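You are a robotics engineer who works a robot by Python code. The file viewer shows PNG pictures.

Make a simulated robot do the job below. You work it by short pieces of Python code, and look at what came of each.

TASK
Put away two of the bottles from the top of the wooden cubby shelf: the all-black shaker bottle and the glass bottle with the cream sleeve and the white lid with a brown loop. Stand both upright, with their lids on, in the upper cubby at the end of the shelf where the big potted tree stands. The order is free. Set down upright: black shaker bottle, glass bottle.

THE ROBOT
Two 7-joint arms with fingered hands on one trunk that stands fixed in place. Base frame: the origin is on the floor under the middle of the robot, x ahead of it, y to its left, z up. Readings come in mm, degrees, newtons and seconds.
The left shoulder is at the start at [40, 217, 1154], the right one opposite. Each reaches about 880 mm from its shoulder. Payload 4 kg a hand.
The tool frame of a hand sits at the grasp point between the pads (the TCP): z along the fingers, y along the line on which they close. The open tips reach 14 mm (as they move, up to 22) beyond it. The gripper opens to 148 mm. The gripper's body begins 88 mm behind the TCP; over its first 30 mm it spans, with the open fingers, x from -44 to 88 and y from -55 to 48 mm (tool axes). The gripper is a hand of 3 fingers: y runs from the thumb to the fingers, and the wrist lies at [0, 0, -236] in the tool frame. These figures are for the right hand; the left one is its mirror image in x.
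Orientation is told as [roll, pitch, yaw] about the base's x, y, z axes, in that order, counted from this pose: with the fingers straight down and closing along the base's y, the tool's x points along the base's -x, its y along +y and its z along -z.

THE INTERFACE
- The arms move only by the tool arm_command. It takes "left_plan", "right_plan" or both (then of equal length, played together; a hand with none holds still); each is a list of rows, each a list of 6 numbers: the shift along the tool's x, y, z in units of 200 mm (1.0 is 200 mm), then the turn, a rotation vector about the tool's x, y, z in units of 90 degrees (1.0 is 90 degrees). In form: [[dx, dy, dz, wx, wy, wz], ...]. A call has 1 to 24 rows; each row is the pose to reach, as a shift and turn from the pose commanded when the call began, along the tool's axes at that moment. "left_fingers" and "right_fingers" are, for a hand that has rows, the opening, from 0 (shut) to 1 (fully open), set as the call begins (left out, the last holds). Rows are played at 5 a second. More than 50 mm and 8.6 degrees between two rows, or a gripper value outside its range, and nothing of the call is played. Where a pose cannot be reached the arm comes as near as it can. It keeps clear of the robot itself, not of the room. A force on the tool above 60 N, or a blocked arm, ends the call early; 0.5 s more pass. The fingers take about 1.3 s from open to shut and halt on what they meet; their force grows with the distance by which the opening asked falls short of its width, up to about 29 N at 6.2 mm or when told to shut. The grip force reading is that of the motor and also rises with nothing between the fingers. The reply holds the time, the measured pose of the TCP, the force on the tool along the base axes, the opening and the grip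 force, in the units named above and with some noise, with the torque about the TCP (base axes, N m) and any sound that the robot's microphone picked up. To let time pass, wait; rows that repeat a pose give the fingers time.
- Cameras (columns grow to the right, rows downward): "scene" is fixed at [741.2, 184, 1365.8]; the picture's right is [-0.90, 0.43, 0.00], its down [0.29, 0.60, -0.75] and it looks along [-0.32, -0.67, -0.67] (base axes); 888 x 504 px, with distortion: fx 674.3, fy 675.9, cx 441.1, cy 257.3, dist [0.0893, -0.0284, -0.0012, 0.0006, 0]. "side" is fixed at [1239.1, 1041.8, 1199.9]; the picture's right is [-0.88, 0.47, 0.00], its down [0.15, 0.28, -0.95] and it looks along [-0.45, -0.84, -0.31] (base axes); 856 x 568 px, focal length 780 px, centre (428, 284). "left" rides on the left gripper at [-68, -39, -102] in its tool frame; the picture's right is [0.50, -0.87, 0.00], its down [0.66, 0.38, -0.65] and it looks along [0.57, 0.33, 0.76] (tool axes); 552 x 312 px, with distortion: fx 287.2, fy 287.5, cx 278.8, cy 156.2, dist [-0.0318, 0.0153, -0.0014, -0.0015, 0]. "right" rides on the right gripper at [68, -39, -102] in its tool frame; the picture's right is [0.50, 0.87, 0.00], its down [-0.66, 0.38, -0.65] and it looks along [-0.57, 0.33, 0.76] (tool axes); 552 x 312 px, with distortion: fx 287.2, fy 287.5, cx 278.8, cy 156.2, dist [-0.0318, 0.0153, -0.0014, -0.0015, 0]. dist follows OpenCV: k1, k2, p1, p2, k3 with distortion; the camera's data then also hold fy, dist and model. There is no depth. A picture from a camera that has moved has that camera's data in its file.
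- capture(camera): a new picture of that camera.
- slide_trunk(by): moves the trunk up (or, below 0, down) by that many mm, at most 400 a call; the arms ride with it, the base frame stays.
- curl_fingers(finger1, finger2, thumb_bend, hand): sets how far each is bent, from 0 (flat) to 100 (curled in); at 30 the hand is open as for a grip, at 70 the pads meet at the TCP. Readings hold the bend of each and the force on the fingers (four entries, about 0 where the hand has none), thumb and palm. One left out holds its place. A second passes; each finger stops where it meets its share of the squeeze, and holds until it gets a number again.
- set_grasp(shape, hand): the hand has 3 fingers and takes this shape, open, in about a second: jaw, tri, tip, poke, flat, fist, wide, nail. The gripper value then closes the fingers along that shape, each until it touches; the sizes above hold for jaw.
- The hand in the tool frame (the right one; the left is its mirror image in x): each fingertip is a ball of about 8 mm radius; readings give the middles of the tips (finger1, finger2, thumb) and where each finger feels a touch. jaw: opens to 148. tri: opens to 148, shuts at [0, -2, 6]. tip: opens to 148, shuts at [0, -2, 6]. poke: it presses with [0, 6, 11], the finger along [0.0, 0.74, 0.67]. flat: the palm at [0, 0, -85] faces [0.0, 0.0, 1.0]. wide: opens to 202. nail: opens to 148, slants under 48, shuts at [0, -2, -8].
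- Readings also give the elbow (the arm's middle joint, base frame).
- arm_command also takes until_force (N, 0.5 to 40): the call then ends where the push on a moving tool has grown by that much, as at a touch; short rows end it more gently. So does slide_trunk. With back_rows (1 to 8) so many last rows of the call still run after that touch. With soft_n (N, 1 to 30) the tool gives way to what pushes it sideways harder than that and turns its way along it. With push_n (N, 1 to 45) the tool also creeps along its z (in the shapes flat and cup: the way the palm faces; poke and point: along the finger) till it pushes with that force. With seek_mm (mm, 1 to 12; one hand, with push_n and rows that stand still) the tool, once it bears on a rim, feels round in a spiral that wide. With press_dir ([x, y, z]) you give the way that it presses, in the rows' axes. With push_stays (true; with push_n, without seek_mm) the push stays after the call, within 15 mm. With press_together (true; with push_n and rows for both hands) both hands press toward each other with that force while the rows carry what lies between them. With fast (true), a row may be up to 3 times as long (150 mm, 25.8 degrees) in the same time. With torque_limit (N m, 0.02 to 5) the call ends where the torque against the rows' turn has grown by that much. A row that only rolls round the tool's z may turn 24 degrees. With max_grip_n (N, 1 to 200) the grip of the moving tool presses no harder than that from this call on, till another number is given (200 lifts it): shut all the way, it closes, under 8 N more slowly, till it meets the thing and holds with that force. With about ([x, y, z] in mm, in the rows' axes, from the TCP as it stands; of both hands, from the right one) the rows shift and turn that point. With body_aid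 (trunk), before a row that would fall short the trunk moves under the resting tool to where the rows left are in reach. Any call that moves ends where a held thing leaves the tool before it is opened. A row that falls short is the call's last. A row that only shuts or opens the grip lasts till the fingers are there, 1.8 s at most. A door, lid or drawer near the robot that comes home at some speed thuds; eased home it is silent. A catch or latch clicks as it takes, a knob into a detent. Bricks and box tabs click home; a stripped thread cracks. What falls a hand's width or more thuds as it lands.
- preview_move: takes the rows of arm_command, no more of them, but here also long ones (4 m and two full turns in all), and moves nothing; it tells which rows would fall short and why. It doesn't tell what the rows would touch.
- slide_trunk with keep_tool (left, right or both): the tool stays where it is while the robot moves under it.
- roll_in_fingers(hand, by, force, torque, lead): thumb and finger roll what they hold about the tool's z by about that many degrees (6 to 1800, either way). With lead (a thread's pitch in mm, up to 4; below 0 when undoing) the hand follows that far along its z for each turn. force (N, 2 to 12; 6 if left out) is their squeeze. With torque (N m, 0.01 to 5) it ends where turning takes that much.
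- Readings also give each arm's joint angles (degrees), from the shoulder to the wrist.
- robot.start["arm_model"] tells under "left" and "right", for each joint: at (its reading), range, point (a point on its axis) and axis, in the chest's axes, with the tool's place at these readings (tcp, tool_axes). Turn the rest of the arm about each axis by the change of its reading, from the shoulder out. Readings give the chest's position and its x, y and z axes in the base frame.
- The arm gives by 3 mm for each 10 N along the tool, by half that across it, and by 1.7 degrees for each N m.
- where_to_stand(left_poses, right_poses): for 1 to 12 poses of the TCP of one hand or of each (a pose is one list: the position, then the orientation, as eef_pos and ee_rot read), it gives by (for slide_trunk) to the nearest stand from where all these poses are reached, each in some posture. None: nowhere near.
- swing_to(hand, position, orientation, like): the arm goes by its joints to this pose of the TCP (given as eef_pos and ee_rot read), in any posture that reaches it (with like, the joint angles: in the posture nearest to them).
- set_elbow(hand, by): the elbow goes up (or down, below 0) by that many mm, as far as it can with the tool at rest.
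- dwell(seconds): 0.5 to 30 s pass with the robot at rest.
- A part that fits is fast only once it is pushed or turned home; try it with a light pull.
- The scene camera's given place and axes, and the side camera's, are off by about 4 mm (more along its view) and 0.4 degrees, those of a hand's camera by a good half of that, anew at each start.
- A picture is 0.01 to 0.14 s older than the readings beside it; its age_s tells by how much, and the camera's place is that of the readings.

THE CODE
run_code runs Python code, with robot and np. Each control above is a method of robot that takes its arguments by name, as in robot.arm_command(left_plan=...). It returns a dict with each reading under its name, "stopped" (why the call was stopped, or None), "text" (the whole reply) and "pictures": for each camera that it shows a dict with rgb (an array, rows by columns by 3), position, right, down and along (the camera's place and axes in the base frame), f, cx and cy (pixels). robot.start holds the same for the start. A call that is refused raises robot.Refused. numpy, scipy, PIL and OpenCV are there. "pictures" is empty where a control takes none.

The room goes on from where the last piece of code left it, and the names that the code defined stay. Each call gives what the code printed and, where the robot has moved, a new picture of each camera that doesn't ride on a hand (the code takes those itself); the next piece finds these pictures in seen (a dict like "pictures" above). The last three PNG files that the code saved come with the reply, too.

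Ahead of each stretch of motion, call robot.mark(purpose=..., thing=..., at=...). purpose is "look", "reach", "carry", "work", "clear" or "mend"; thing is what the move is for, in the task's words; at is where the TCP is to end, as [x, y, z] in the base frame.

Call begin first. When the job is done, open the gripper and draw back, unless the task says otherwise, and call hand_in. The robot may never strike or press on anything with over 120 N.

Request:
begin()

```text
The code runs in /workdir/runs/start0.
time_s: 0.0
left_eef_pos: [521.1, -13.4, 892.7]
left_ee_rot: [0.1, 0.2, 0.2]
left_force: [0.1, 0.2, 0.1]
left_torque: [0.02, 0.04, 0.0]
left_width: 148.1
left_grip_force: 0.0
left_shape: jaw
left_bend: [30.0, 30.0, 30.0]
left_finger forces: [0.0, 0.0, 0.0, 0.0, 0.0, 0.0]
left_fingertips: [[-70.9, 40.7, 6.1], [71.1, 40.6, 6.0], [-0.1, -82.1, 6.2]]
left_joint angles: [92.6, 8.6, -98.7, 81.3, -116.5, 98.7, -47.9]
left_elbow: [403.9, 240.0, 1166.6]
right_eef_pos: [249.3, -377.7, 856.5]
right_ee_rot: [0.1, 0.1, 0.0]
right_force: [-0.1, -0.1, 0.0]
right_torque: [-0.01, 0.02, 0.01]
right_width: 147.8
right_grip_force: 0.0
right_shape: jaw
right_bend: [30.0, 30.0, 30.0]
right_finger forces: [0.1, 0.1, 0.0, 0.0, 0.1, 0.0]
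right_fingertips: [[70.6, 41.3, 5.8], [-71.2, 40.3, 6.5], [0.4, -82.2, 5.2]]
right_joint angles: [6.0, 92.2, -23.6, 144.4, 104.6, -93.3, -6.9]
right_elbow: [64.3, -579.3, 1158.8]
trunk travel left (down, up): [-325.0, 181.0]
chest position: [4.4, -3.2, 1153.7]
chest axes: [[1.0, 0.0002, -0.0037], [-0.0002, 1.0, 0.002], [0.0037, -0.002, 1.0]]
at 0 s; pictures: scene, side
```

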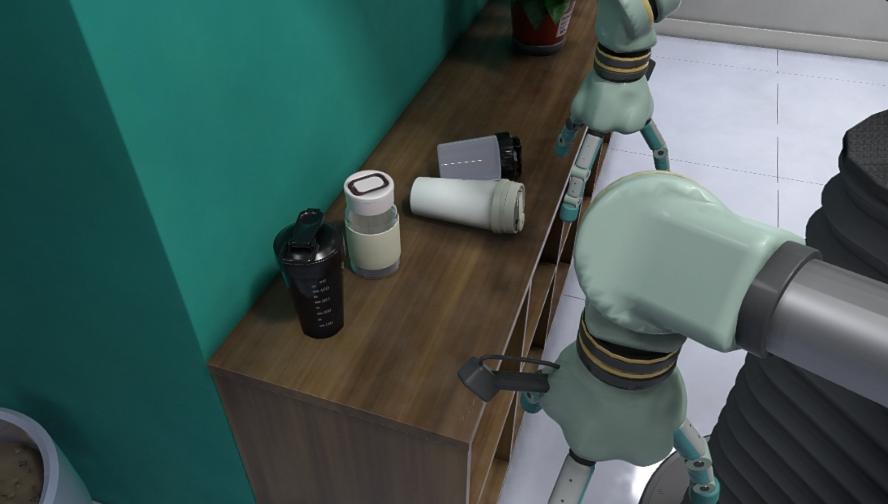

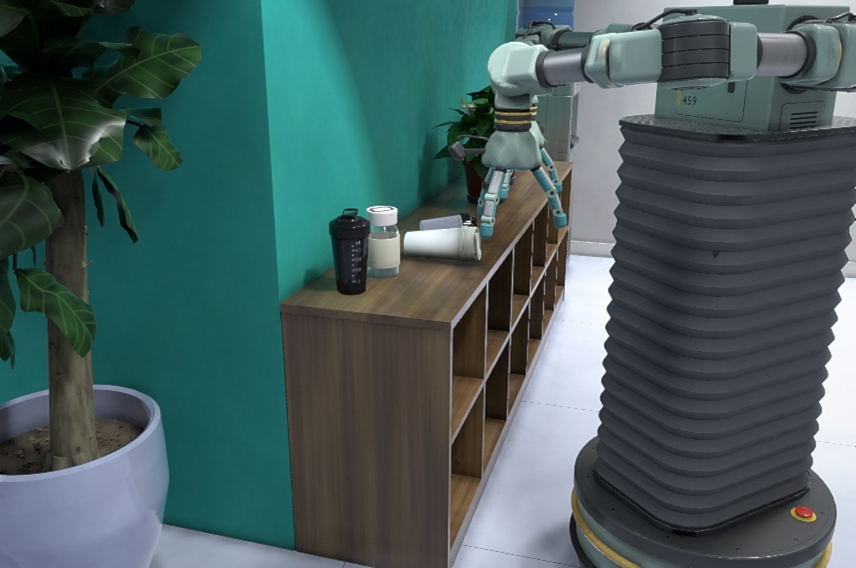

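```python
import numpy as np, cv2, json
from PIL import Image
st=robot.start
print(st.keys())
print(json.dumps(st['arm_model'],default=lambda o: np.asarray(o).tolist()))
pics={}
for c in ['scene','side','left','right']:
    r=robot.capture(camera=c)
    p=r['pictures'][c]
    pics[c]=p
    print(c,{k:v for k,v in p.items() if k!='rgb'})
    Image.fromarray(p['rgb']).save(f'p0_{c}.png')
def crop(p,box,s,name,grid=None):
    im=Image.fromarray(p['rgb']).crop(box); im=im.resize((im.width*s,im.height*s),Image.BICUBIC)
    a=np.array(im)
    if grid:
        for x in range((box[0]//grid+1)*grid,box[2],grid):
            X=int((x-box[0]+0.5)*s); cv2.line(a,(X,0),(X,8),(255,255,0),1); cv2.putText(a,str(x),(X-12,20),0,0.4,(255,255,0),1)
        for y in range((box[1]//grid+1)*grid,box[3],grid):
            Y=int((y-box[1]+0.5)*s); cv2.line(a,(0,Y),(8,Y),(255,255,0),1); cv2.putText(a,str(y),(10,Y+4),0,0.4,(255,255,0),1)
    Image.fromarray(a).save(name)
crop(pics['left'],(0,0,552,312),2,'l0.png',50)
crop(pics['right'],(0,0,552,312),2,'r0.png',50)
crop(pics['scene'],(190,110,560,460),3,'s0.png',20)
```

```text
dict_keys(['stopped', 'text', 'time_s', 'left_eef_pos', 'left_ee_rot', 'left_force', 'left_torque', 'left_width', 'left_grip_force', 'left_shape', 'left_bend', 'left_finger forces', 'left_fingertips', 'left_joint angles', 'left_elbow', 'right_eef_pos', 'right_ee_rot', 'right_force', 'right_torque', 'right_width', 'right_grip_force', 'right_shape', 'right_bend', 'right_finger forces', 'right_fingertips', 'right_joint angles', 'right_elbow', 'trunk travel left (down, up)', 'chest position', 'chest axes', 'pictures', 'arm_model'])
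{"left": {"at": [92.64, 8.58, -98.69, 81.28, -116.47, 98.66, -47.87], "range": [[-66.0, 170.0], [-23.0, 147.0], [-147.0, 147.0], [2.0, 144.0], [-164.0, 164.0], [-164.0, 164.0], [-172.0, 172.0]], "point": [[35.8, 148.7, 0.7], [35.8, 218.8, 0.5], [144.0, 235.2, 5.9], [401.1, 243.9, 14.1], [456.7, 168.9, 4.4], [513.9, -9.3, -20.6], [514.2, -9.5, -75.6]], "axis": [[0.0, -1.0, 0.002], [-0.0496, 0.002, 0.9988], [-0.9876, -0.1493, -0.0488], [0.0266, 0.1474, -0.9887], [-0.3028, 0.9438, 0.1326], [0.5768, 0.6445, 0.502], [-0.0064, 0.0029, 1.0]], "slides": [false, false, false, false, false, false, false], "tcp": [515.4, -10.0, -256.3], "tool_axes": [[-1.0, -0.0014, -0.0064], [-0.0014, 1.0, -0.0029], [0.0064, -0.0029, -1.0]]}, "right": {"at": [6.04, 92.19, -23.59, 144.41, 104.63, -93.33, -6.89], "range": [[-66.0, 170.0], [-23.0, 147.0], [-147.0, 147.0], [2.0, 144.0], [-164.0, 164.0], [-164.0, 164.0], [-172.0, 172.0]], "point": [[35.8, -144.1, 1.2], [35.8, -214.3, 1.4], [35.3, -323.8, 5.8], [62.9, -579.7, 7.0], [135.9, -526.2, -17.8], [241.5, -374.4, -56.7], [241.8, -374.6, -111.7]], "axis": [[0.0, -1.0, 0.002], [-0.9941, -0.0002, -0.1089], [-0.0042, -0.9992, 0.04], [0.2981, 0.037, 0.9538], [0.5589, 0.8033, -0.2058], [0.8626, -0.1043, -0.495], [0.0057, -0.003, -1.0]], "slides": [false, false, false, false, false, false, false], "tcp": [242.8, -375.1, -292.4], "tool_axes": [[-1.0, -0.0011, -0.0057], [-0.0011, 1.0, -0.003], [0.0057, -0.003, -1.0]]}}
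scene {'position': array([ 741.2,  184. , 1365.8]), 'right': array([-0.902 ,  0.4318,  0.    ]), 'down': array([ 0.2877,  0.601 , -0.7457]), 'along': array([-0.322 , -0.6726, -0.6663]), 'f': 674.3, 'cx': 441.1, 'cy': 257.3, 'fy': 675.9, 'dist': array([ 0.0893, -0.0284, -0.0012,  0.0006,  0.    ]), 'model': 'radial', 'age_s': 0.09}
side {'position': array([1239.1, 1041.8, 1199.9]), 'right': array([-0.8818,  0.4716,  0.    ]), 'down': array([ 0.1484,  0.2775, -0.9492]), 'along': array([-0.4476, -0.837 , -0.3147]), 'f': 780.3, 'cx': 428.0, 'cy': 284.0, 'age_s': 0.089}
left {'position': array([590.1, -51.9, 994.4]), 'right': array([-4.981e-01, -8.671e-01, -1.000e-04]), 'down': array([-0.6556,  0.3765,  0.6546]), 'along': array([-0.5675,  0.326 , -0.756 ]), 'f': 287.2, 'cx': 278.8, 'cy': 156.2, 'fy': 287.5, 'dist': array([-0.0318,  0.0153, -0.0014, -0.0015,  0.    ]), 'model': 'radial', 'age_s': 0.037}
right {'position': array([ 183.6, -418.7,  956.8]), 'right': array([-0.5027,  0.8645,  0.0027]), 'down': array([0.6548, 0.3789, 0.654 ]), 'along': array([ 0.5644,  0.3305, -0.7564]), 'f': 287.2, 'cx': 278.8, 'cy': 156.2, 'fy': 287.5, 'dist': array([-0.0318,  0.0153, -0.0014, -0.0015,  0.    ]), 'model': 'radial', 'age_s': 0.038}
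at 0 s; pictures: l0.png, r0.png, s0.png
```

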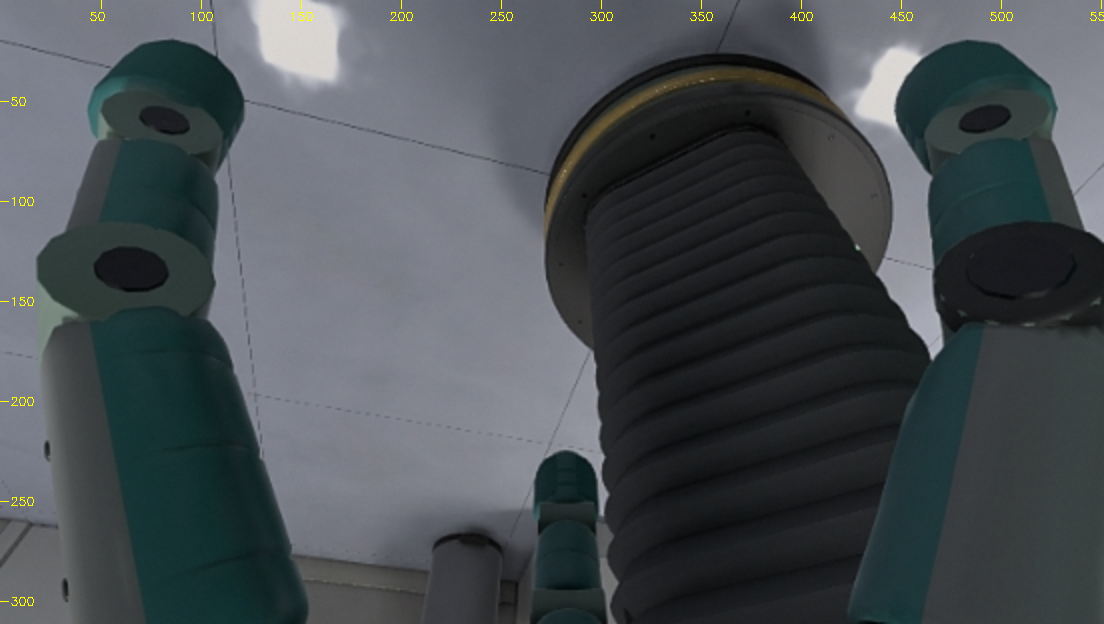

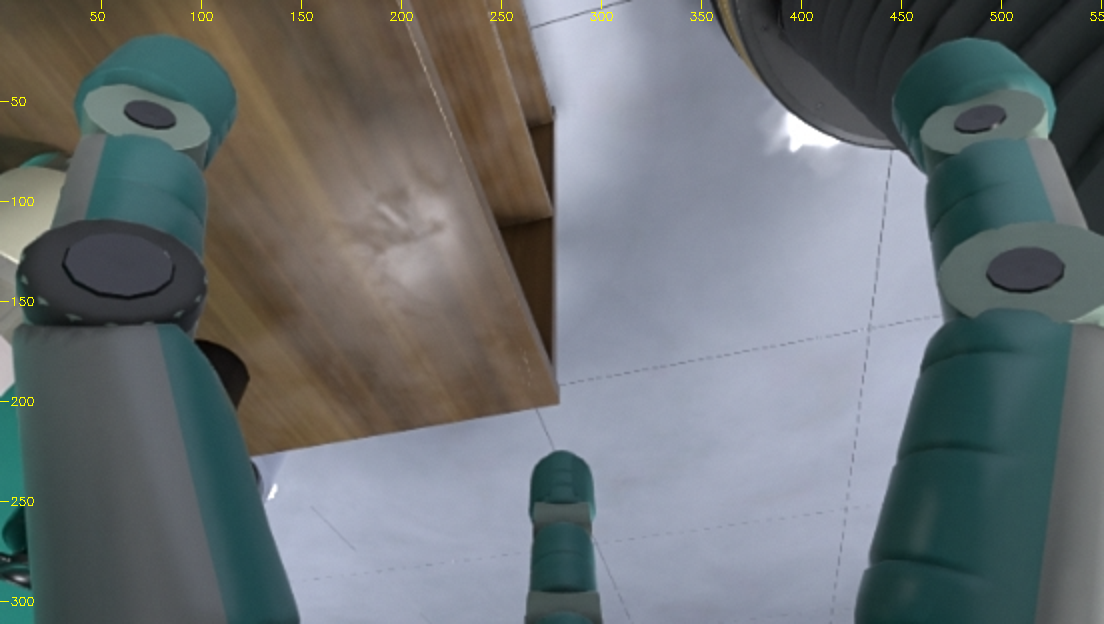

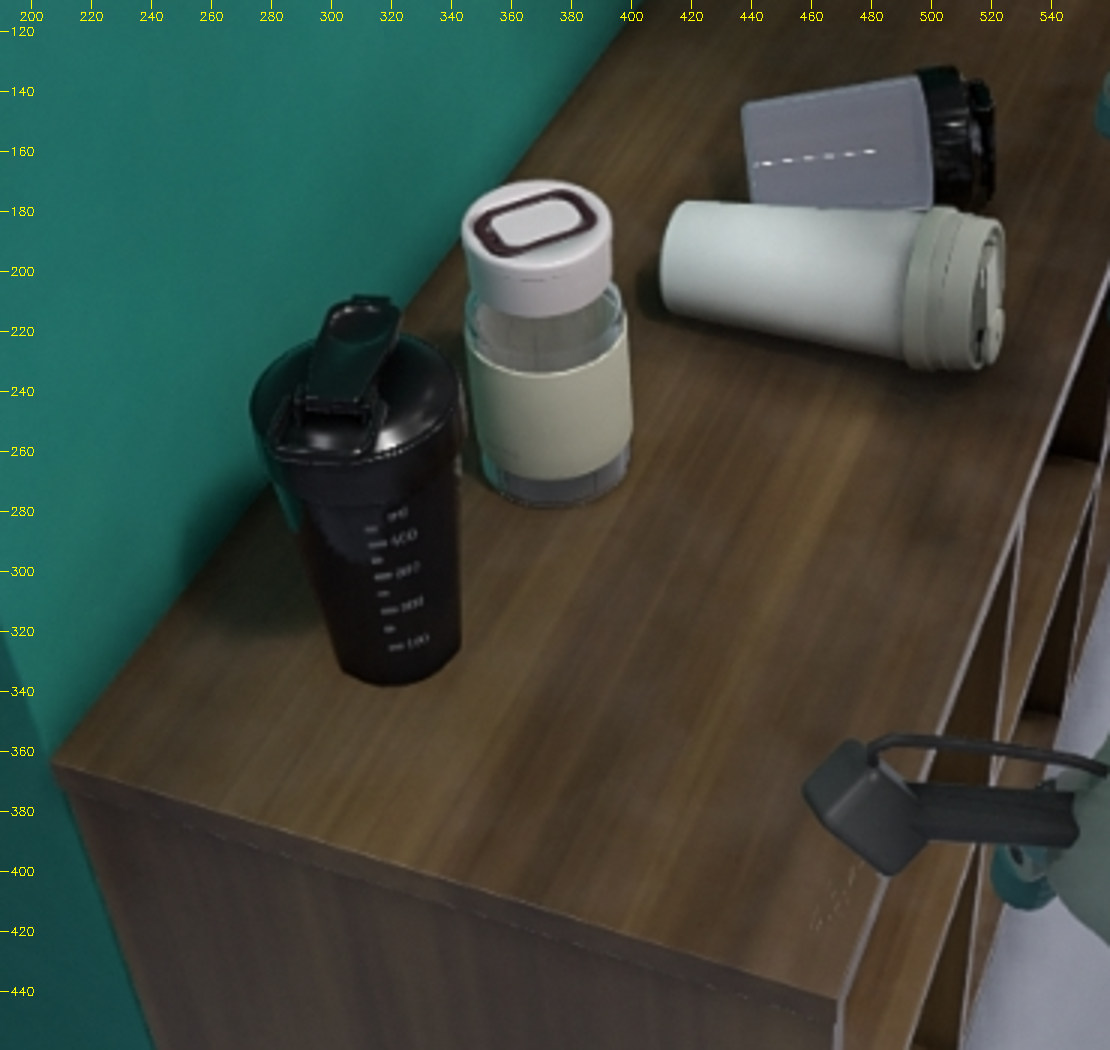

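```python
crop(pics['side'],(270,180,590,400),4,'d0.png',20)
crop(pics['side'],(270,290,590,568),4,'d1.png',20)
crop(pics['scene'],(440,150,680,504),3,'s1.png',20)
```

```text
at 0 s; pictures: d0.png, d1.png, s1.png
```

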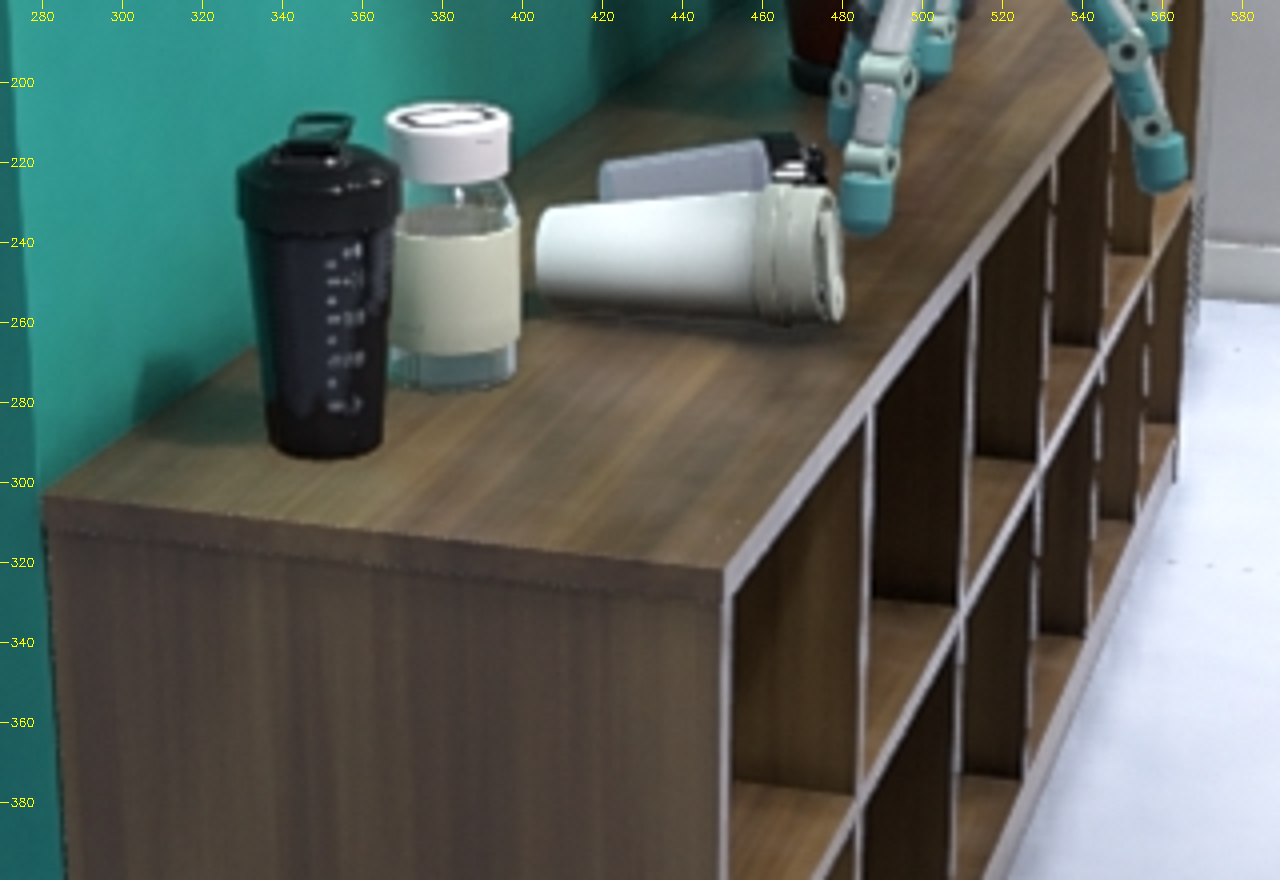

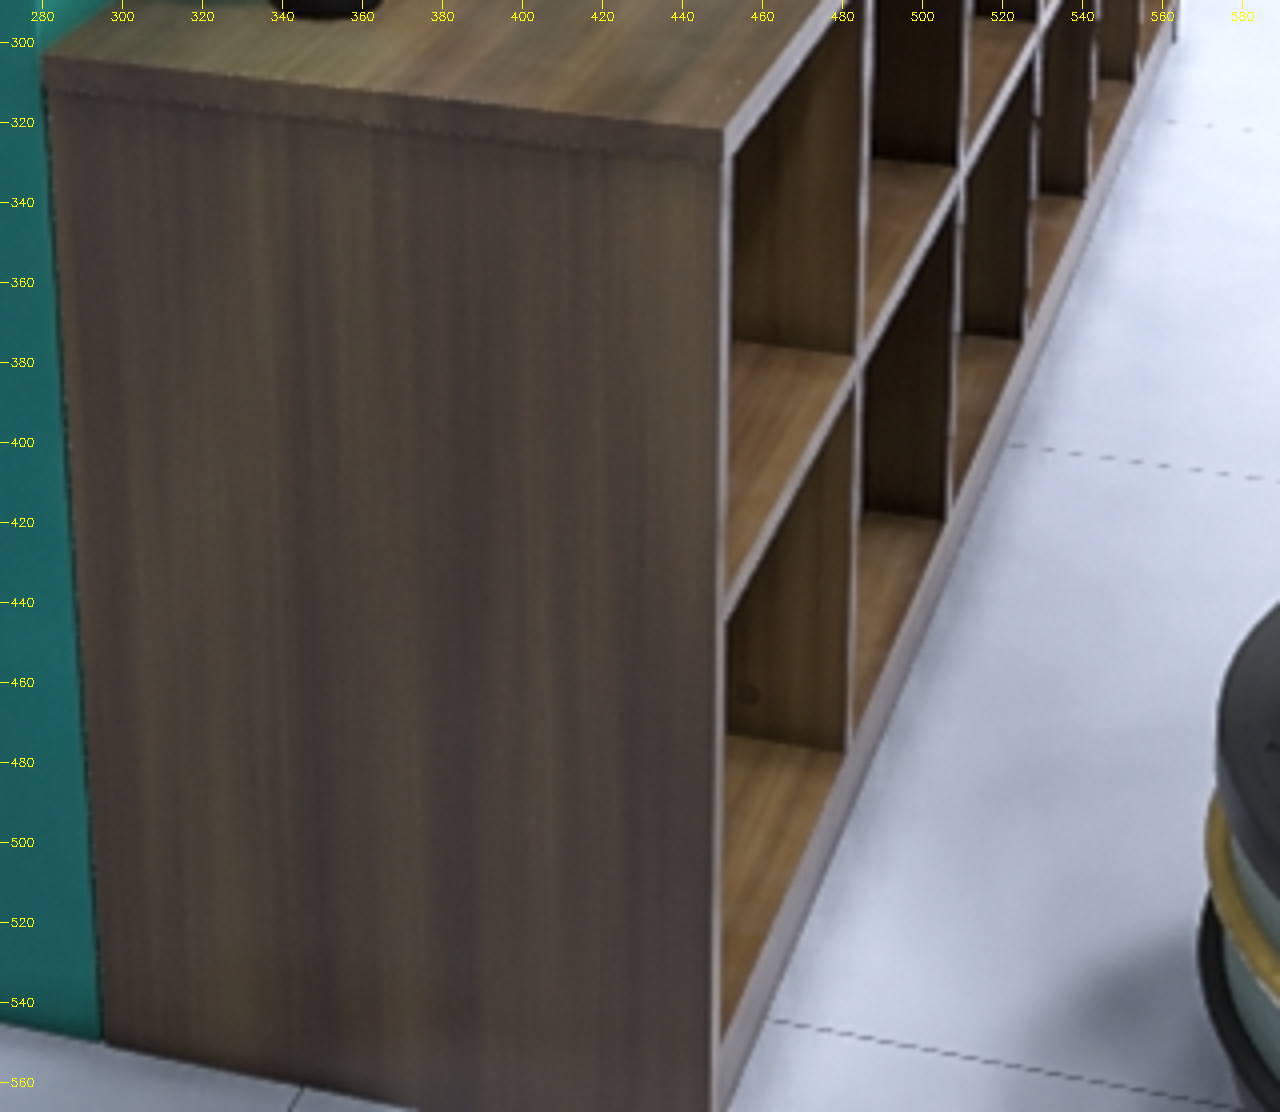

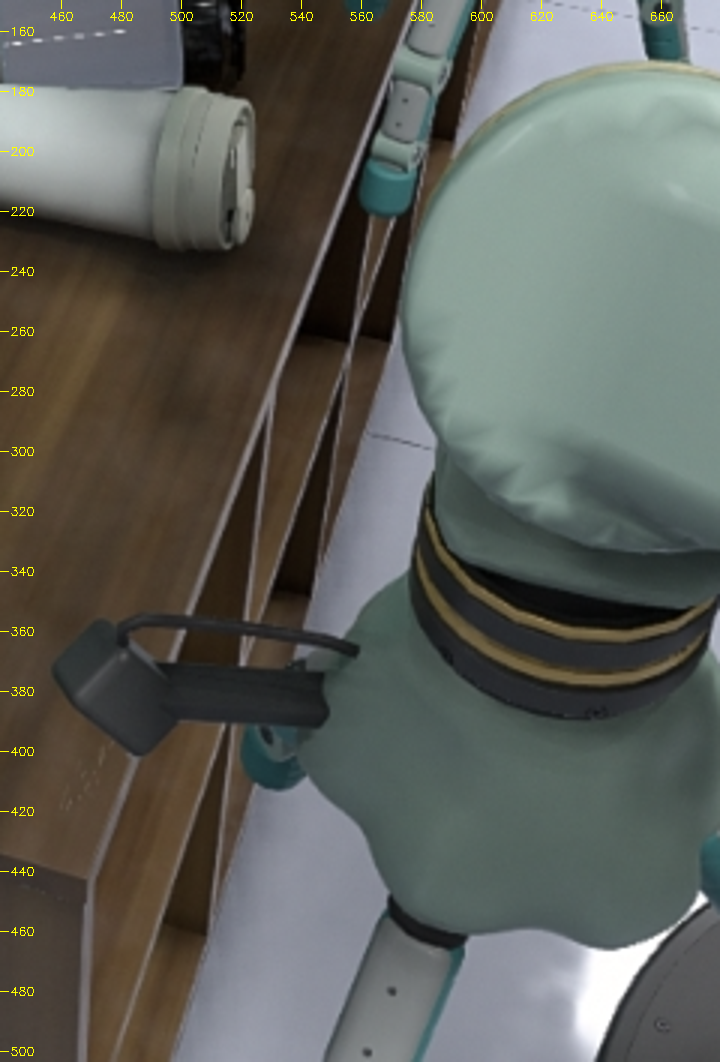

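```python
def K(p): return np.array([[p['f'],0,p['cx']],[0,p.get('fy',p['f']),p['cy']],[0,0,1.]])
def Rm(p):
    M=np.array([p['right'],p['down'],p['along']],float); u,s,v=np.linalg.svd(M); return u@v
def ray(p,uv):
    d=p.get('dist',np.zeros(5))
    n=cv2.undistortPoints(np.array([[uv]],float),K(p),np.array(d,float))[0,0]
    v=Rm(p).T@np.array([n[0],n[1],1]); return np.array(p['position'],float),v/np.linalg.norm(v)
def proj(p,X):
    X=np.atleast_2d(np.array(X,float)); Xc=(X-p['position'])@Rm(p).T
    uv,_=cv2.projectPoints(Xc,np.zeros(3),np.zeros(3),K(p),np.array(p.get('dist',np.zeros(5)),float)); return uv[:,0]
def tri(*obs):
    A=np.zeros((3,3));b=np.zeros(3);rs=[ray(p,uv) for p,uv in obs]
    for o,d in rs:
        M=np.eye(3)-np.outer(d,d);A+=M;b+=M@o
    X=np.linalg.solve(A,b); return X,[round(float(np.linalg.norm(np.cross(X-o,d))),1) for o,d in rs]
def onz(p,uv,z):
    o,d=ray(p,uv); return o+d*(z-o[2])/d[2]
def onplane(p,uv,P,n):
    o,d=ray(p,uv); return o+d*((P-o)@n)/(d@n)
S,D,Rr=pics['scene'],pics['side'],pics['right']
np.set_printoptions(precision=1,suppress=True)
print('front corner',tri((S,(468,442.3)),(D,(450.5,322))), tri((S,(468,442.3)),(D,(450.5,322)),(Rr,(279,201.3))))
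print('back corner',tri((S,(207.3,364.3)),(D,(280.3,303.3))))
print('floor back',onz(D,(295.3,550.3),0))
print('glass top',tri((S,(368.5,184)),(D,(381.7,208.3))))
print('shaker tab',tri((S,(313,209)),(D,(351,208.5))))
print('divider1 top',tri((S,(529.5,281)),(D,(486.5,281))))
```

```text
front corner (array([ 506. , -231.4,  632.4]), [0.7, 0.7]) (array([ 508.5, -227.8,  636.2]), [1.9, 2.0, 1.5])
back corner (array([ 773.3, -497.8,  632.5]), [2.0, 2.0])
floor back [ 775.  -503.6    0. ]
glass top (array([ 492. , -582. ,  794.2]), [1.1, 1.1])
shaker tab (array([ 587.7, -535.9,  813. ]), [1.6, 1.6])
divider1 top (array([ 277.6, -458.3,  618.6]), [0.4, 0.4])
at 0 s; pictures: none, as the robot has not moved
```

```python
O=np.array([507,-230,0.]);
print(onz(D,(565,165),633), onz(D,(500,260),633), onz(S,(560,207),633), onz(S,(529,274),633), onz(Rr,(205,8),633),onz(Rr,(279,201.3),633),onz(Rr,(125,227),633))
ang=np.radians(-45.0)
V=np.array([np.cos(ang),np.sin(ang),0]);U=np.cross(V,[0,0,1.]);Z=np.array([0,0,1.])
def W(u,v,z): return O+u*U+v*V+z*Z
def sh(X): X=np.array(X,float)-O; return np.array([X@U,X@V,X[...,2]]).T
for nm,uv in dict(midshelf_top_near=(451,438),midshelf_bot_near=(451,445),mid_top_div=(483.2,377.8),ceil_near=(452.5,328.5),div_top=(485.3,284),div2=(512.5,247),low_div=(481,477.5)).items():
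    print(nm,sh(onplane(D,uv,O,V)),sh(onplane(D,uv,O,U)))
crop(pics['side'],(560,0,856,568),2,'d2.png',20)
crop(pics['side'],(430,20,640,250),5,'d3.png',20)
crop(pics['scene'],(600,80,888,504),2,'s2.png',20)
```

```text
[ -846.1 -1615.3   633. ] [ 179.7 -550.7  633. ] [ 139.4 -585.1  633. ] [ 278.6 -459.8  633. ] [ 288.4 -445.   633. ] [ 513.9 -225.2  633. ] [ 726.9 -441.3  633. ]
midshelf_top_near [ 11.3  -0.  363.7] [  0.   -3.  370.3]
midshelf_bot_near [ 11.9  -0.  346.5] [  0.   -3.2 353.6]
mid_top_div [315.3   0.  367.8] [  0.  -69.5 519.3]
ceil_near [ 14.1  -0.  613.6] [  0.   -3.8 619.4]
div_top [313.2  -0.  614.2] [  0.  -69.1 720.3]
div2 [651.4   0.  615.2] [   0.  -120.2  799.4]
low_div [318.1   0.   81.5] [ -0.  -70.  286.6]
at 0 s; pictures: d2.png, d3.png, s2.png
```

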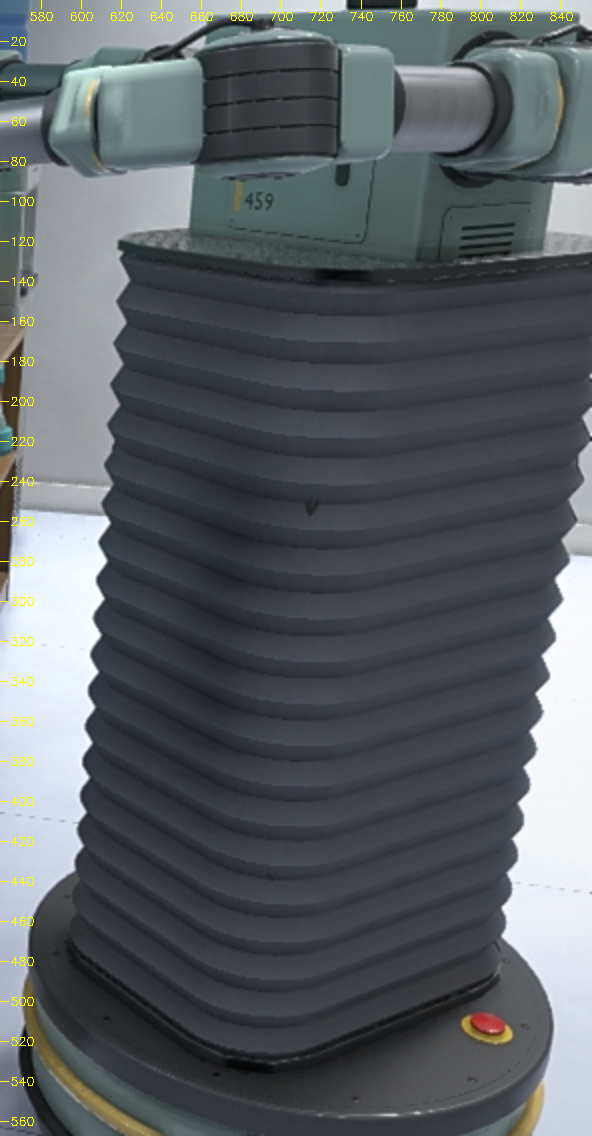

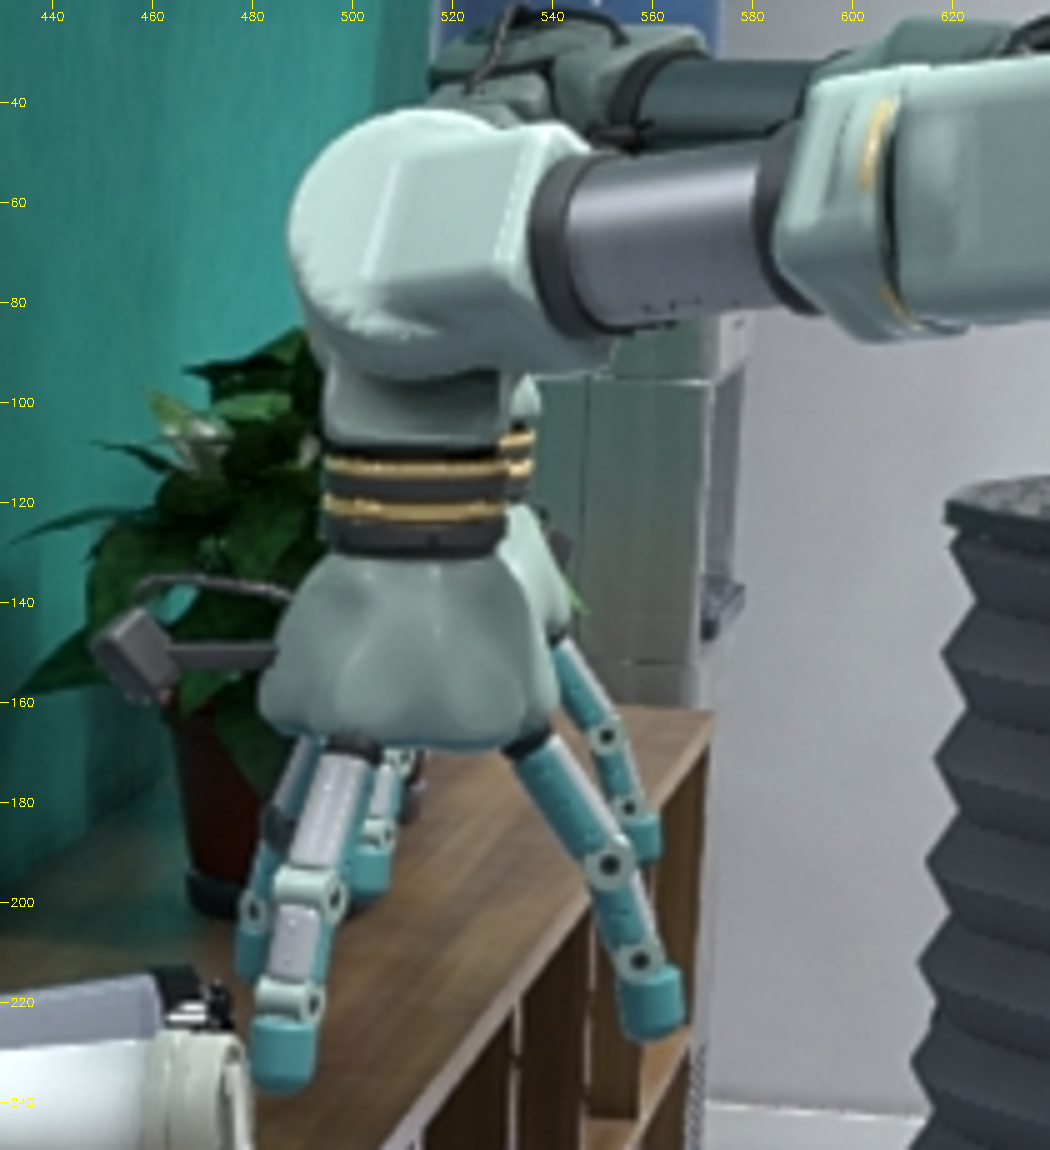

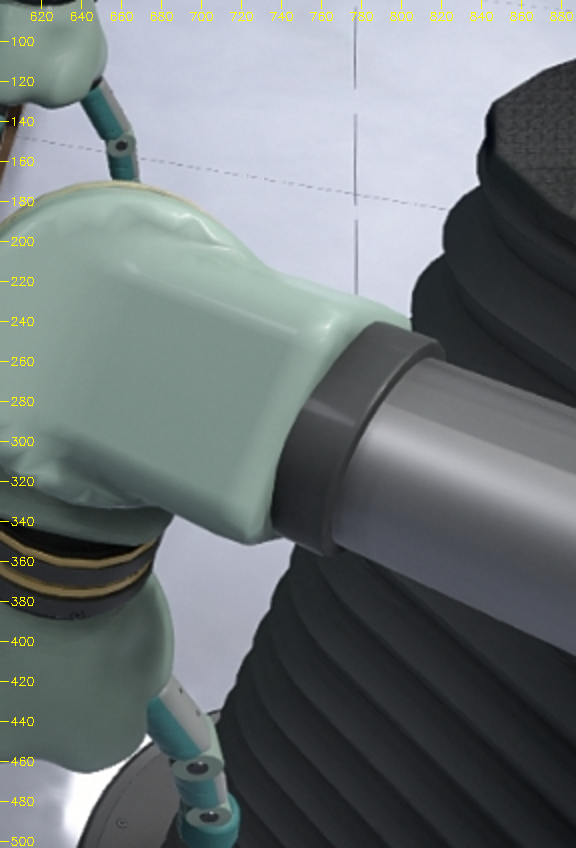

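```python
print(tri((S,(841,150)),(D,(619,121))))
for uv in [(619,119),(660,127),(715,134),(740,134),(800,130),(855,125)]:
    print(uv,onz(D,uv,1035))
for z in (200,230,260):
  print(z,[onz(D,uv,z) for uv in [(594,476),(672,530),(705,533),(808,490)]])
L=pics['left']
for z in (200,230,260):
  print(z,[onz(L,uv,z) for uv in [(294,99),(372,63),(386,66)]])
print([onz(S,uv,1035) for uv in [(839,165),(845,133),(862,120),(887,109),(860,185),(886,210)]])
def draw(p,box,s,name,curves,grid=20):
    crop(p,box,s,name,grid); a=np.array(Image.open(name))
    for C,col in curves:
        uv=proj(p,C); q=((uv-np.array(box[:2])+0.5)*s)
        cv2.polylines(a,[np.round(q*16).astype(np.int32)],False,col,1,cv2.LINE_AA,4)
    Image.fromarray(a).save(name)
def circ(c,r,z):
    t=np.linspace(0,2*np.pi,50); return np.stack([c[0]+r*np.cos(t),c[1]+r*np.sin(t),z+0*t],1)
print('shaker bottom front',onz(S,(320,337.5),633),onz(D,(351,293.7),633))
print('glass bottom front',onz(S,(374,278.3),633),onz(D,(383,277),633))
ZT=633
gl=np.array([492,-582.]); sk=np.array([606,-510.])
cur=[(circ(gl,37,ZT+5),(255,0,0)),(circ(gl,38,ZT+27),(255,0,0)),(circ(gl,38,ZT+95),(255,0,0)),(circ(gl,33,ZT+127),(255,0,0)),(circ(gl,33,ZT+160),(255,0,0)),
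(circ(sk,30,ZT),(0,255,0)),(circ(sk,40,ZT+125),(0,255,0)),(circ(sk,43,ZT+150),(0,255,0))]
draw(S,(260,150,420,350),5,'a.png',cur); draw(D,(315,195,415,305),9,'b.png',cur)
```

```text
(array([ 190.3, -136.4, 1023.5]), [0.8, 0.8])
(619, 119) [ 233.9  -87.  1035. ]
(660, 127) [ 253.2   38.6 1035. ]
(715, 134) [ 240.8  147.8 1035. ]
(740, 134) [ 205.6  166.6 1035. ]
(800, 130) [  77.3  178.3 1035. ]
(855, 125) [ -66.7  177.8 1035. ]
200 [array([ 147.2, -177.2,  200. ]), array([137.2,  61.3, 200. ]), array([ 84.2, 101.1, 200. ]), array([-243. ,   97.1,  200. ])]
230 [array([ 179.9, -140.7,  230. ]), array([170.2,  90.7, 230. ]), array([118.9, 129.3, 230. ]), array([-198.5,  125.4,  230. ])]
260 [array([ 212.7, -104.1,  260. ]), array([203.3, 120.1, 260. ]), array([153.5, 157.5, 260. ]), array([-154.1,  153.8,  260. ])]
200 [array([174.7, 131.9, 200. ]), array([ 166.7, -117.5,  200. ]), array([ 137.8, -150.1,  200. ])]
230 [array([190.4, 125. , 230. ]), array([ 182.7, -115. ,  230. ]), array([ 154.9, -146.4,  230. ])]
260 [array([206.1, 118.1, 260. ]), array([ 198.6, -112.5,  260. ]), array([ 172. , -142.7,  260. ])]
[array([ 229.9, -110. , 1035. ]), array([ 184.7, -143.8, 1035. ]), array([ 153.7, -153. , 1035. ]), array([ 118. , -156.8, 1035. ]), array([ 238.5,  -82.4, 1035. ]), array([ 248.7,  -50.8, 1035. ])]
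shaker bottom front [ 618.3 -475.3  633. ] [ 616.2 -486.3  633. ]
glass bottom front [ 503.8 -556.7  633. ] [ 502.  -562.9  633. ]
at 0 s; pictures: a.png, b.png
```

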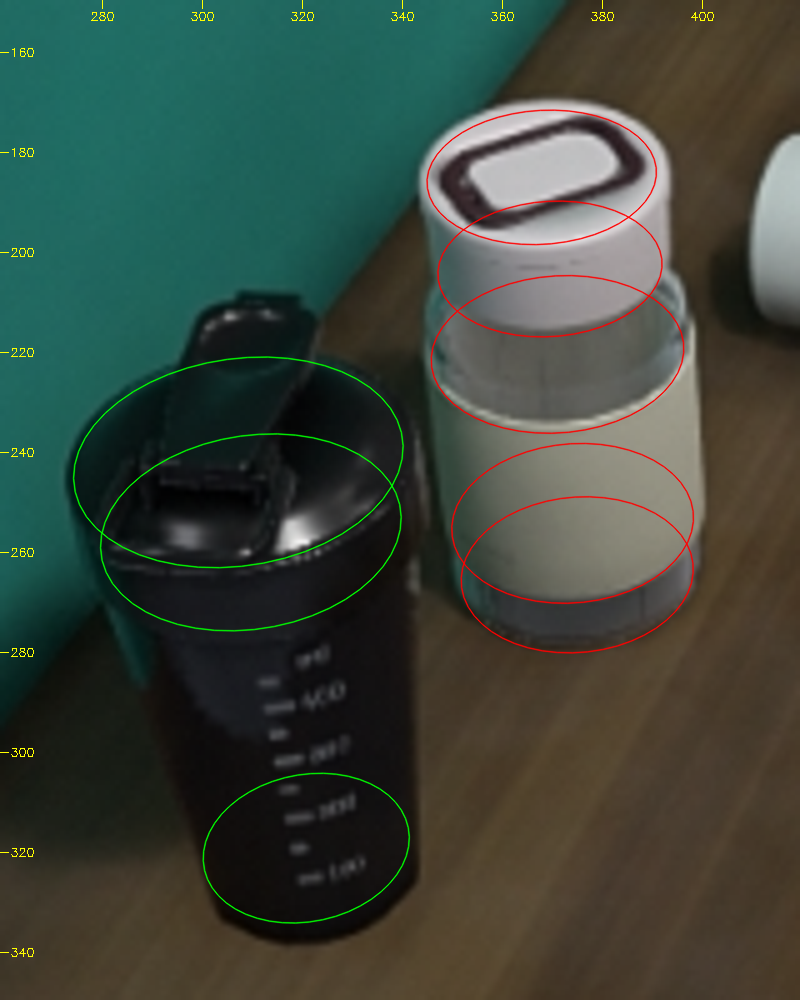

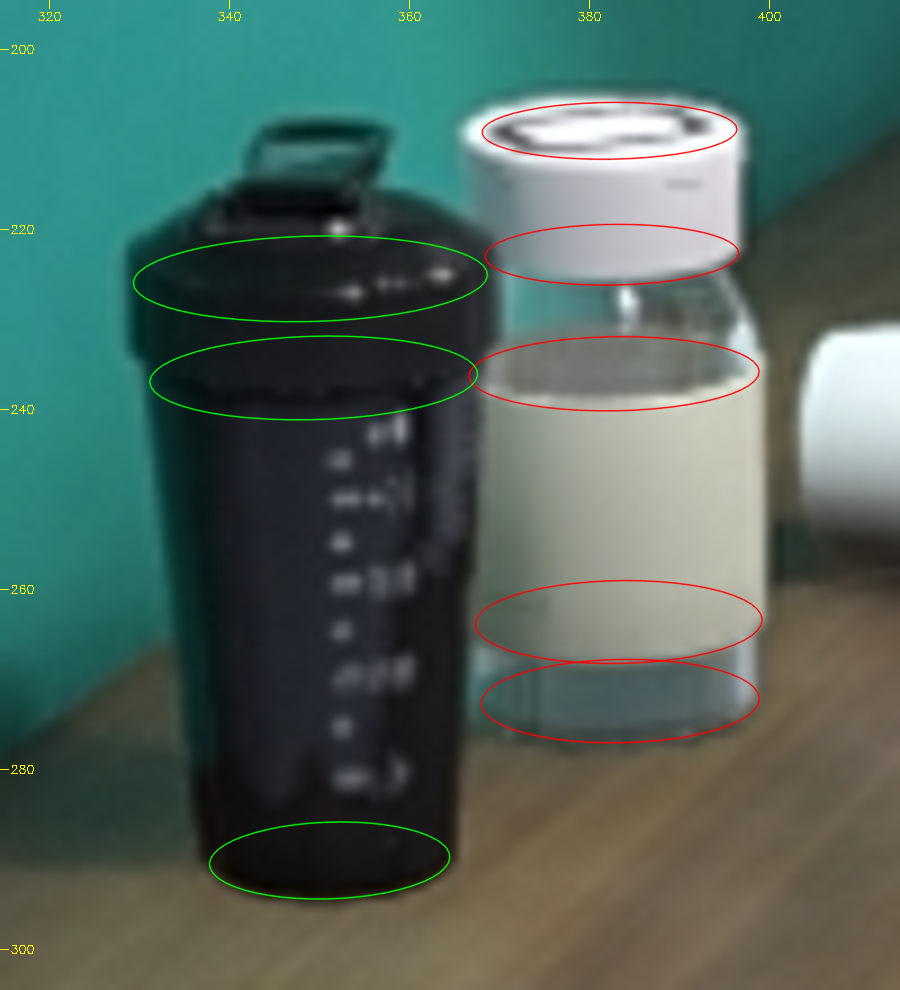

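```python
from scipy.spatial.transform import Rotation as Ro, Slerp
from scipy.optimize import least_squares
AM=st['arm_model']['right']
q0=np.array(AM['at']);PT=np.array(AM['point']);AX=np.array(AM['axis']);AX/=np.linalg.norm(AX,axis=1)[:,None]
RNG=np.array(AM['range'])
TA=np.array(AM['tool_axes']); TA0=Ro.from_matrix(TA.T).as_matrix()
CH=np.array(st['chest position']);CA=np.array(st['chest axes']).T
def fk(q,zs):
    R=np.eye(3);t=np.zeros(3);pts=[]
    for i in range(7):
        pts.append(R@PT[i]+t)
        Ri=Ro.from_rotvec(AX[i]*np.radians(q[i]-q0[i])).as_matrix()
        t=t+R@(PT[i]-Ri@PT[i]);R=R@Ri
    c=np.array([CH[0],CH[1],zs])
    return CA@(R@np.array(AM['tcp'])+t)+c, CA@R@TA0, np.array(pts)@CA.T+c
R0=np.diag([-1.,1,-1])
def rot2R(rpy): return Ro.from_euler('xyz',rpy,degrees=True).as_matrix()@R0
def R2rot(R): return Ro.from_matrix(R@R0.T).as_euler('xyz',degrees=True)
def handR(yaw,tilt=0,roll=0):
    a=np.radians(yaw); z=np.array([np.cos(a),np.sin(a),0]); x=Z.copy(); y=np.cross(z,x)
    R=np.stack([x,y,z],1)
    return R@Ro.from_euler('y',-tilt,degrees=True).as_matrix()@Ro.from_euler('z',roll,degrees=True).as_matrix()
print(fk(q0,CH[2])[0],fk(q0,CH[2])[2])
print(handR(-45,10).round(2).tolist(),R2rot(handR(-45,1)))
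def ik(p,R,zs,qi,elb=None,w=0.02):
    def f(q):
        P,Rq,pts=fk(q,zs)
        e=[P-p,Ro.from_matrix(Rq@R.T).as_rotvec()*300]
        e.append(w*(pts[3]-elb) if elb is not None else w*(q-qi))
        return np.concatenate(e)
    s=least_squares(f,np.clip(qi,RNG[:,0]+.1,RNG[:,1]-.1),bounds=(RNG[:,0],RNG[:,1]),max_nfev=80)
    return s.x,np.linalg.norm(s.fun[:6])
rng=np.random.default_rng(0)
def sols(p,R,zs,elb,n=12):
    out=[]
    for i in range(n):
        qi=np.concatenate([[20,50,-20,90],rng.uniform(-160,160,3)])
        q,e=ik(p,R,zs,qi,elb)
        if e<1 and not any(np.abs(q-o).max()<8 for o in out): out.append(q)
    return out
for zs in (980,):
  for nm,p,R,elb in [('pre',W(145,130,725),handR(-45),[100,-500,900]),('shaker',W(145,267,725),handR(-45),[100,-500,900]),('glass',W(275,238,725),handR(-45),[50,-500,900]),
    ('outhi',W(130,-65,760),handR(0),[-100,-500,900]),('outlo',W(130,-65,470),handR(0),[-100,-400,700]),('in',W(110,90,458),handR(-20),[0,-400,700])]:
    for q in sols(p,R,zs,np.array(elb)):
        pts=fk(q,zs)[2]; print(zs,nm,q.round(0),'elb',pts[3].round(0),sh(pts[3]).round(0),'wr',pts[5].round(0))
```

```text
[ 246.2 -377.7  859.7] [[  40.2 -147.3 1154.5]
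 [  40.2 -217.5 1154.5]
 [  39.8 -327.  1158.7]
 [  67.4 -582.9 1159.3]
 [ 140.3 -529.3 1134.3]
 [ 245.8 -377.4 1095.4]
 [ 245.9 -377.5 1040.4]]
[[0.12, -0.71, 0.7], [-0.12, -0.71, -0.7], [0.98, 0.0, -0.17]] [ -0.  89. 135.]
980 pre [  43.   54.  -83.  118.   25. -146. -107.] elb [ 207. -495.  808.] [400. -25. 808.] wr [ 330. -258.  725.]
980 pre [  1.  17.  -7. 118. -37. -75. 172.] elb [  74. -319.  630.] [ 369. -243.  630.] wr [ 330. -258.  725.]
980 pre [ 43.  54. -83. 118.  87. 146. -44.] elb [ 206. -495.  808.] [400. -25. 808.] wr [ 330. -258.  725.]
980 shaker [ 47.  56. -76.  95. 120. 104. -13.] elb [ 214. -503.  830.] [400. -14. 830.] wr [ 427. -355.  725.]
980 shaker [  47.   56.  -76.   95.    5. -104. -128.] elb [ 214. -503.  830.] [400. -14. 830.] wr [ 427. -355.  725.]
980 shaker [ 15.  23.  -2.  95. -34. -60. 172.] elb [ 154. -360.  663.] [ 341. -158.  663.] wr [ 427. -355.  725.]
980 shaker [  38.  -19.   61.   95. -164.   19. -156.] elb [ 268. -125.  709.] [  94. -243.  709.] wr [ 427. -355.  725.]
980 glass [ 17.  71. -52. 109. 116.  99.  -7.] elb [  99. -554.  849.] [518. -59. 849.] wr [ 314. -426.  725.]
980 glass [ -5.  31.  11. 109. -26. -56. 172.] elb [  41. -411.  670.] [ 458. -202.  670.] wr [ 314. -426.  725.]
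980 outlo [ -20.   27.  -30.   84. -108.  -53. -109.] elb [ -49. -370.  660.] [ 492. -294.  660.] wr [ 133. -276.  470.]
980 outlo [-20.  27. -30.  84.  44.  53.  43.] elb [ -49. -370.  660.] [ 492. -294.  660.] wr [ 133. -276.  470.]
980 outlo [-24.  -2.  15.  84. 164. -39. -54.] elb [ -82. -210.  635.] [ 402. -431.  635.] wr [ 133. -276.  470.]
980 in [   2.   26.  -39.   65.  -77.  -64. -115.] elb [  77. -361.  646.] [ 397. -211.  646.] wr [ 271. -291.  458.]
980 in [  2.  26. -39.  65.  68.  64.  30.] elb [  77. -362.  646.] [ 397. -211.  646.] wr [ 271. -291.  458.]
at 0 s; pictures: none, as the robot has not moved
```

```python
for nm,a,b in [('tumbler bottom',(414,196),(405.5,244.5)),('tumbler lid',(519,208),(476.5,243.5)),('grey bottom',(439,163),(420,229))]:
    X,e=tri((S,a),(D,b)); print(nm,X,sh(X),e)
print('tumbler near edge',sh(onz(S,(415,214),655)),sh(onz(S,(500,232),660)))
wl=np.array(st['left_eef_pos'])+[0,0,236]
print(proj(D,wl),proj(S,wl))
tips=np.array(st['left_fingertips'])@rot2R(st['left_ee_rot']).T+st['left_eef_pos']; print(proj(D,tips),proj(S,tips))
tips=np.array(st['right_fingertips'])@rot2R(st['right_ee_rot']).T+st['right_eef_pos']; print(proj(D,tips),proj(S,tips))
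def pose(p,R): return list(map(float,p))+list(map(float,R2rot(R)))
P=[pose(W(145,130,725),handR(-45,0.5)),pose(W(145,267,725),handR(-45,0.5)),pose(W(275,238,725),handR(-45,0.5)),pose(W(165,-70,760),handR(-10,0.5)),pose(W(165,-70,478),handR(-10,0.5)),pose(W(115,130,458),handR(-30,0.5)),pose(W(230,100,458),handR(-42,0.5))]
r=robot.where_to_stand(right_poses=P); print(r['text'])
for zs in (1154,):
  for elb in ([100,-500,1000],[100,-400,850]):
    for q in sols(W(145,130,870),handR(-45),zs,np.array(elb)):
        pts=fk(q,zs)[2]; print(zs,q.round(0),'elb',pts[3].round(0),sh(pts[3]).round(0),'wr',pts[5].round(0))
```

```text
tumbler bottom [ 378.3 -686.5  666.4] [413.8 231.8 666.4] [1.7, 1.7]
tumbler lid [ 243.2 -560.8  682.3] [420.5  47.4 682.3] [1.2, 1.2]
grey bottom [ 312.4 -728.5  689.9] [490.1 214.9 689.9] [3.5, 3.5]
tumbler near edge [381.2 216.  655. ] [377.2  65.1 660. ]
[[514.2  73. ]] [[654.3 247.5]]
[[486.3 233.6]
 [558.4 223. ]
 [482.9 213.2]] [[538.8 578.2]
 [700.1 495.1]
 [532.  405.7]]
[[556.  190.4]
 [502.3 197. ]
 [499.1 183.7]] [[661.5 186.4]
 [567.  216.6]
 [561.6 151.9]]
by: None
1154 [ 29.  50. -67. 114.  90. 132. -38.] elb [ 174. -480.  937.] [412. -58. 937.] wr [ 330. -258.  870.]
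1154 [ -1.  12.  -3. 114. -44. -66. 172.] elb [  62. -291.  796.] [ 357. -272.  796.] wr [ 330. -258.  870.]
1154 [  29.   50.  -67.  114.    7. -132. -122.] elb [ 174. -480.  937.] [412. -58. 937.] wr [ 330. -258.  870.]
1154 [  5.  33. -27. 114.  95.  97. -40.] elb [  94. -406.  845.] [ 417. -167.  845.] wr [ 330. -258.  870.]
1154 [   5.   33.  -27.  114.  -27.  -97. -161.] elb [  94. -406.  845.] [ 416. -167.  845.] wr [ 330. -258.  870.]
1154 [ -1.  12.  -3. 114. -44. -66. 172.] elb [  62. -290.  796.] [ 357. -272.  796.] wr [ 330. -258.  870.]
at 0 s; pictures: scene, side
```

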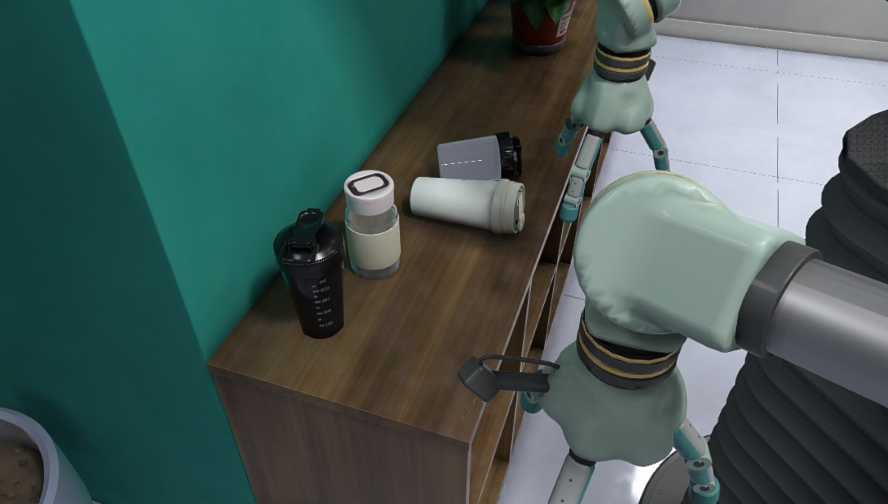

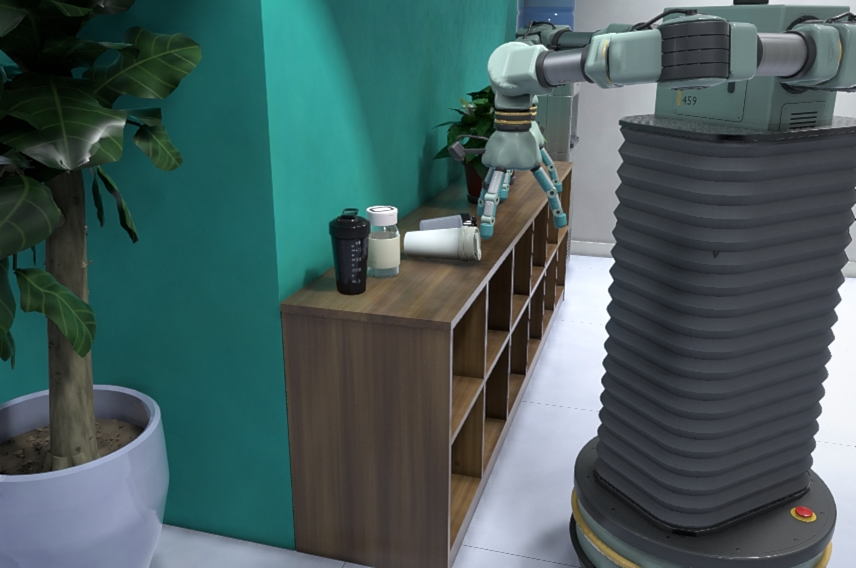

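```python
for p in P:
    r=robot.where_to_stand(right_poses=[p]); print(np.round(p),r['text'])
print(robot.where_to_stand(right_poses=[P[0],P[1],P[2],P[3]])['text'])
print(robot.where_to_stand(right_poses=[P[4],P[5],P[6]])['text'])
```

```text
[ 496. -424.  725.    0.   90.  135.] by: 0.0
[ 593. -521.  725.    0.   90.  135.] by: -200.0
[ 481. -593.  725.    0.   90.  135.] by: -100.0
[ 341. -297.  760.    0.   90.  170.] by: 0.0
[ 341. -297.  478.    0.   90.  170.] by: -200.0
[ 518. -403.  458.    0.   90.  150.] by: -300.0
[ 415. -463.  458.    0.   90.  138.] by: -300.0
by: -100.0
by: -300.0
at 0 s; pictures: scene, side
```

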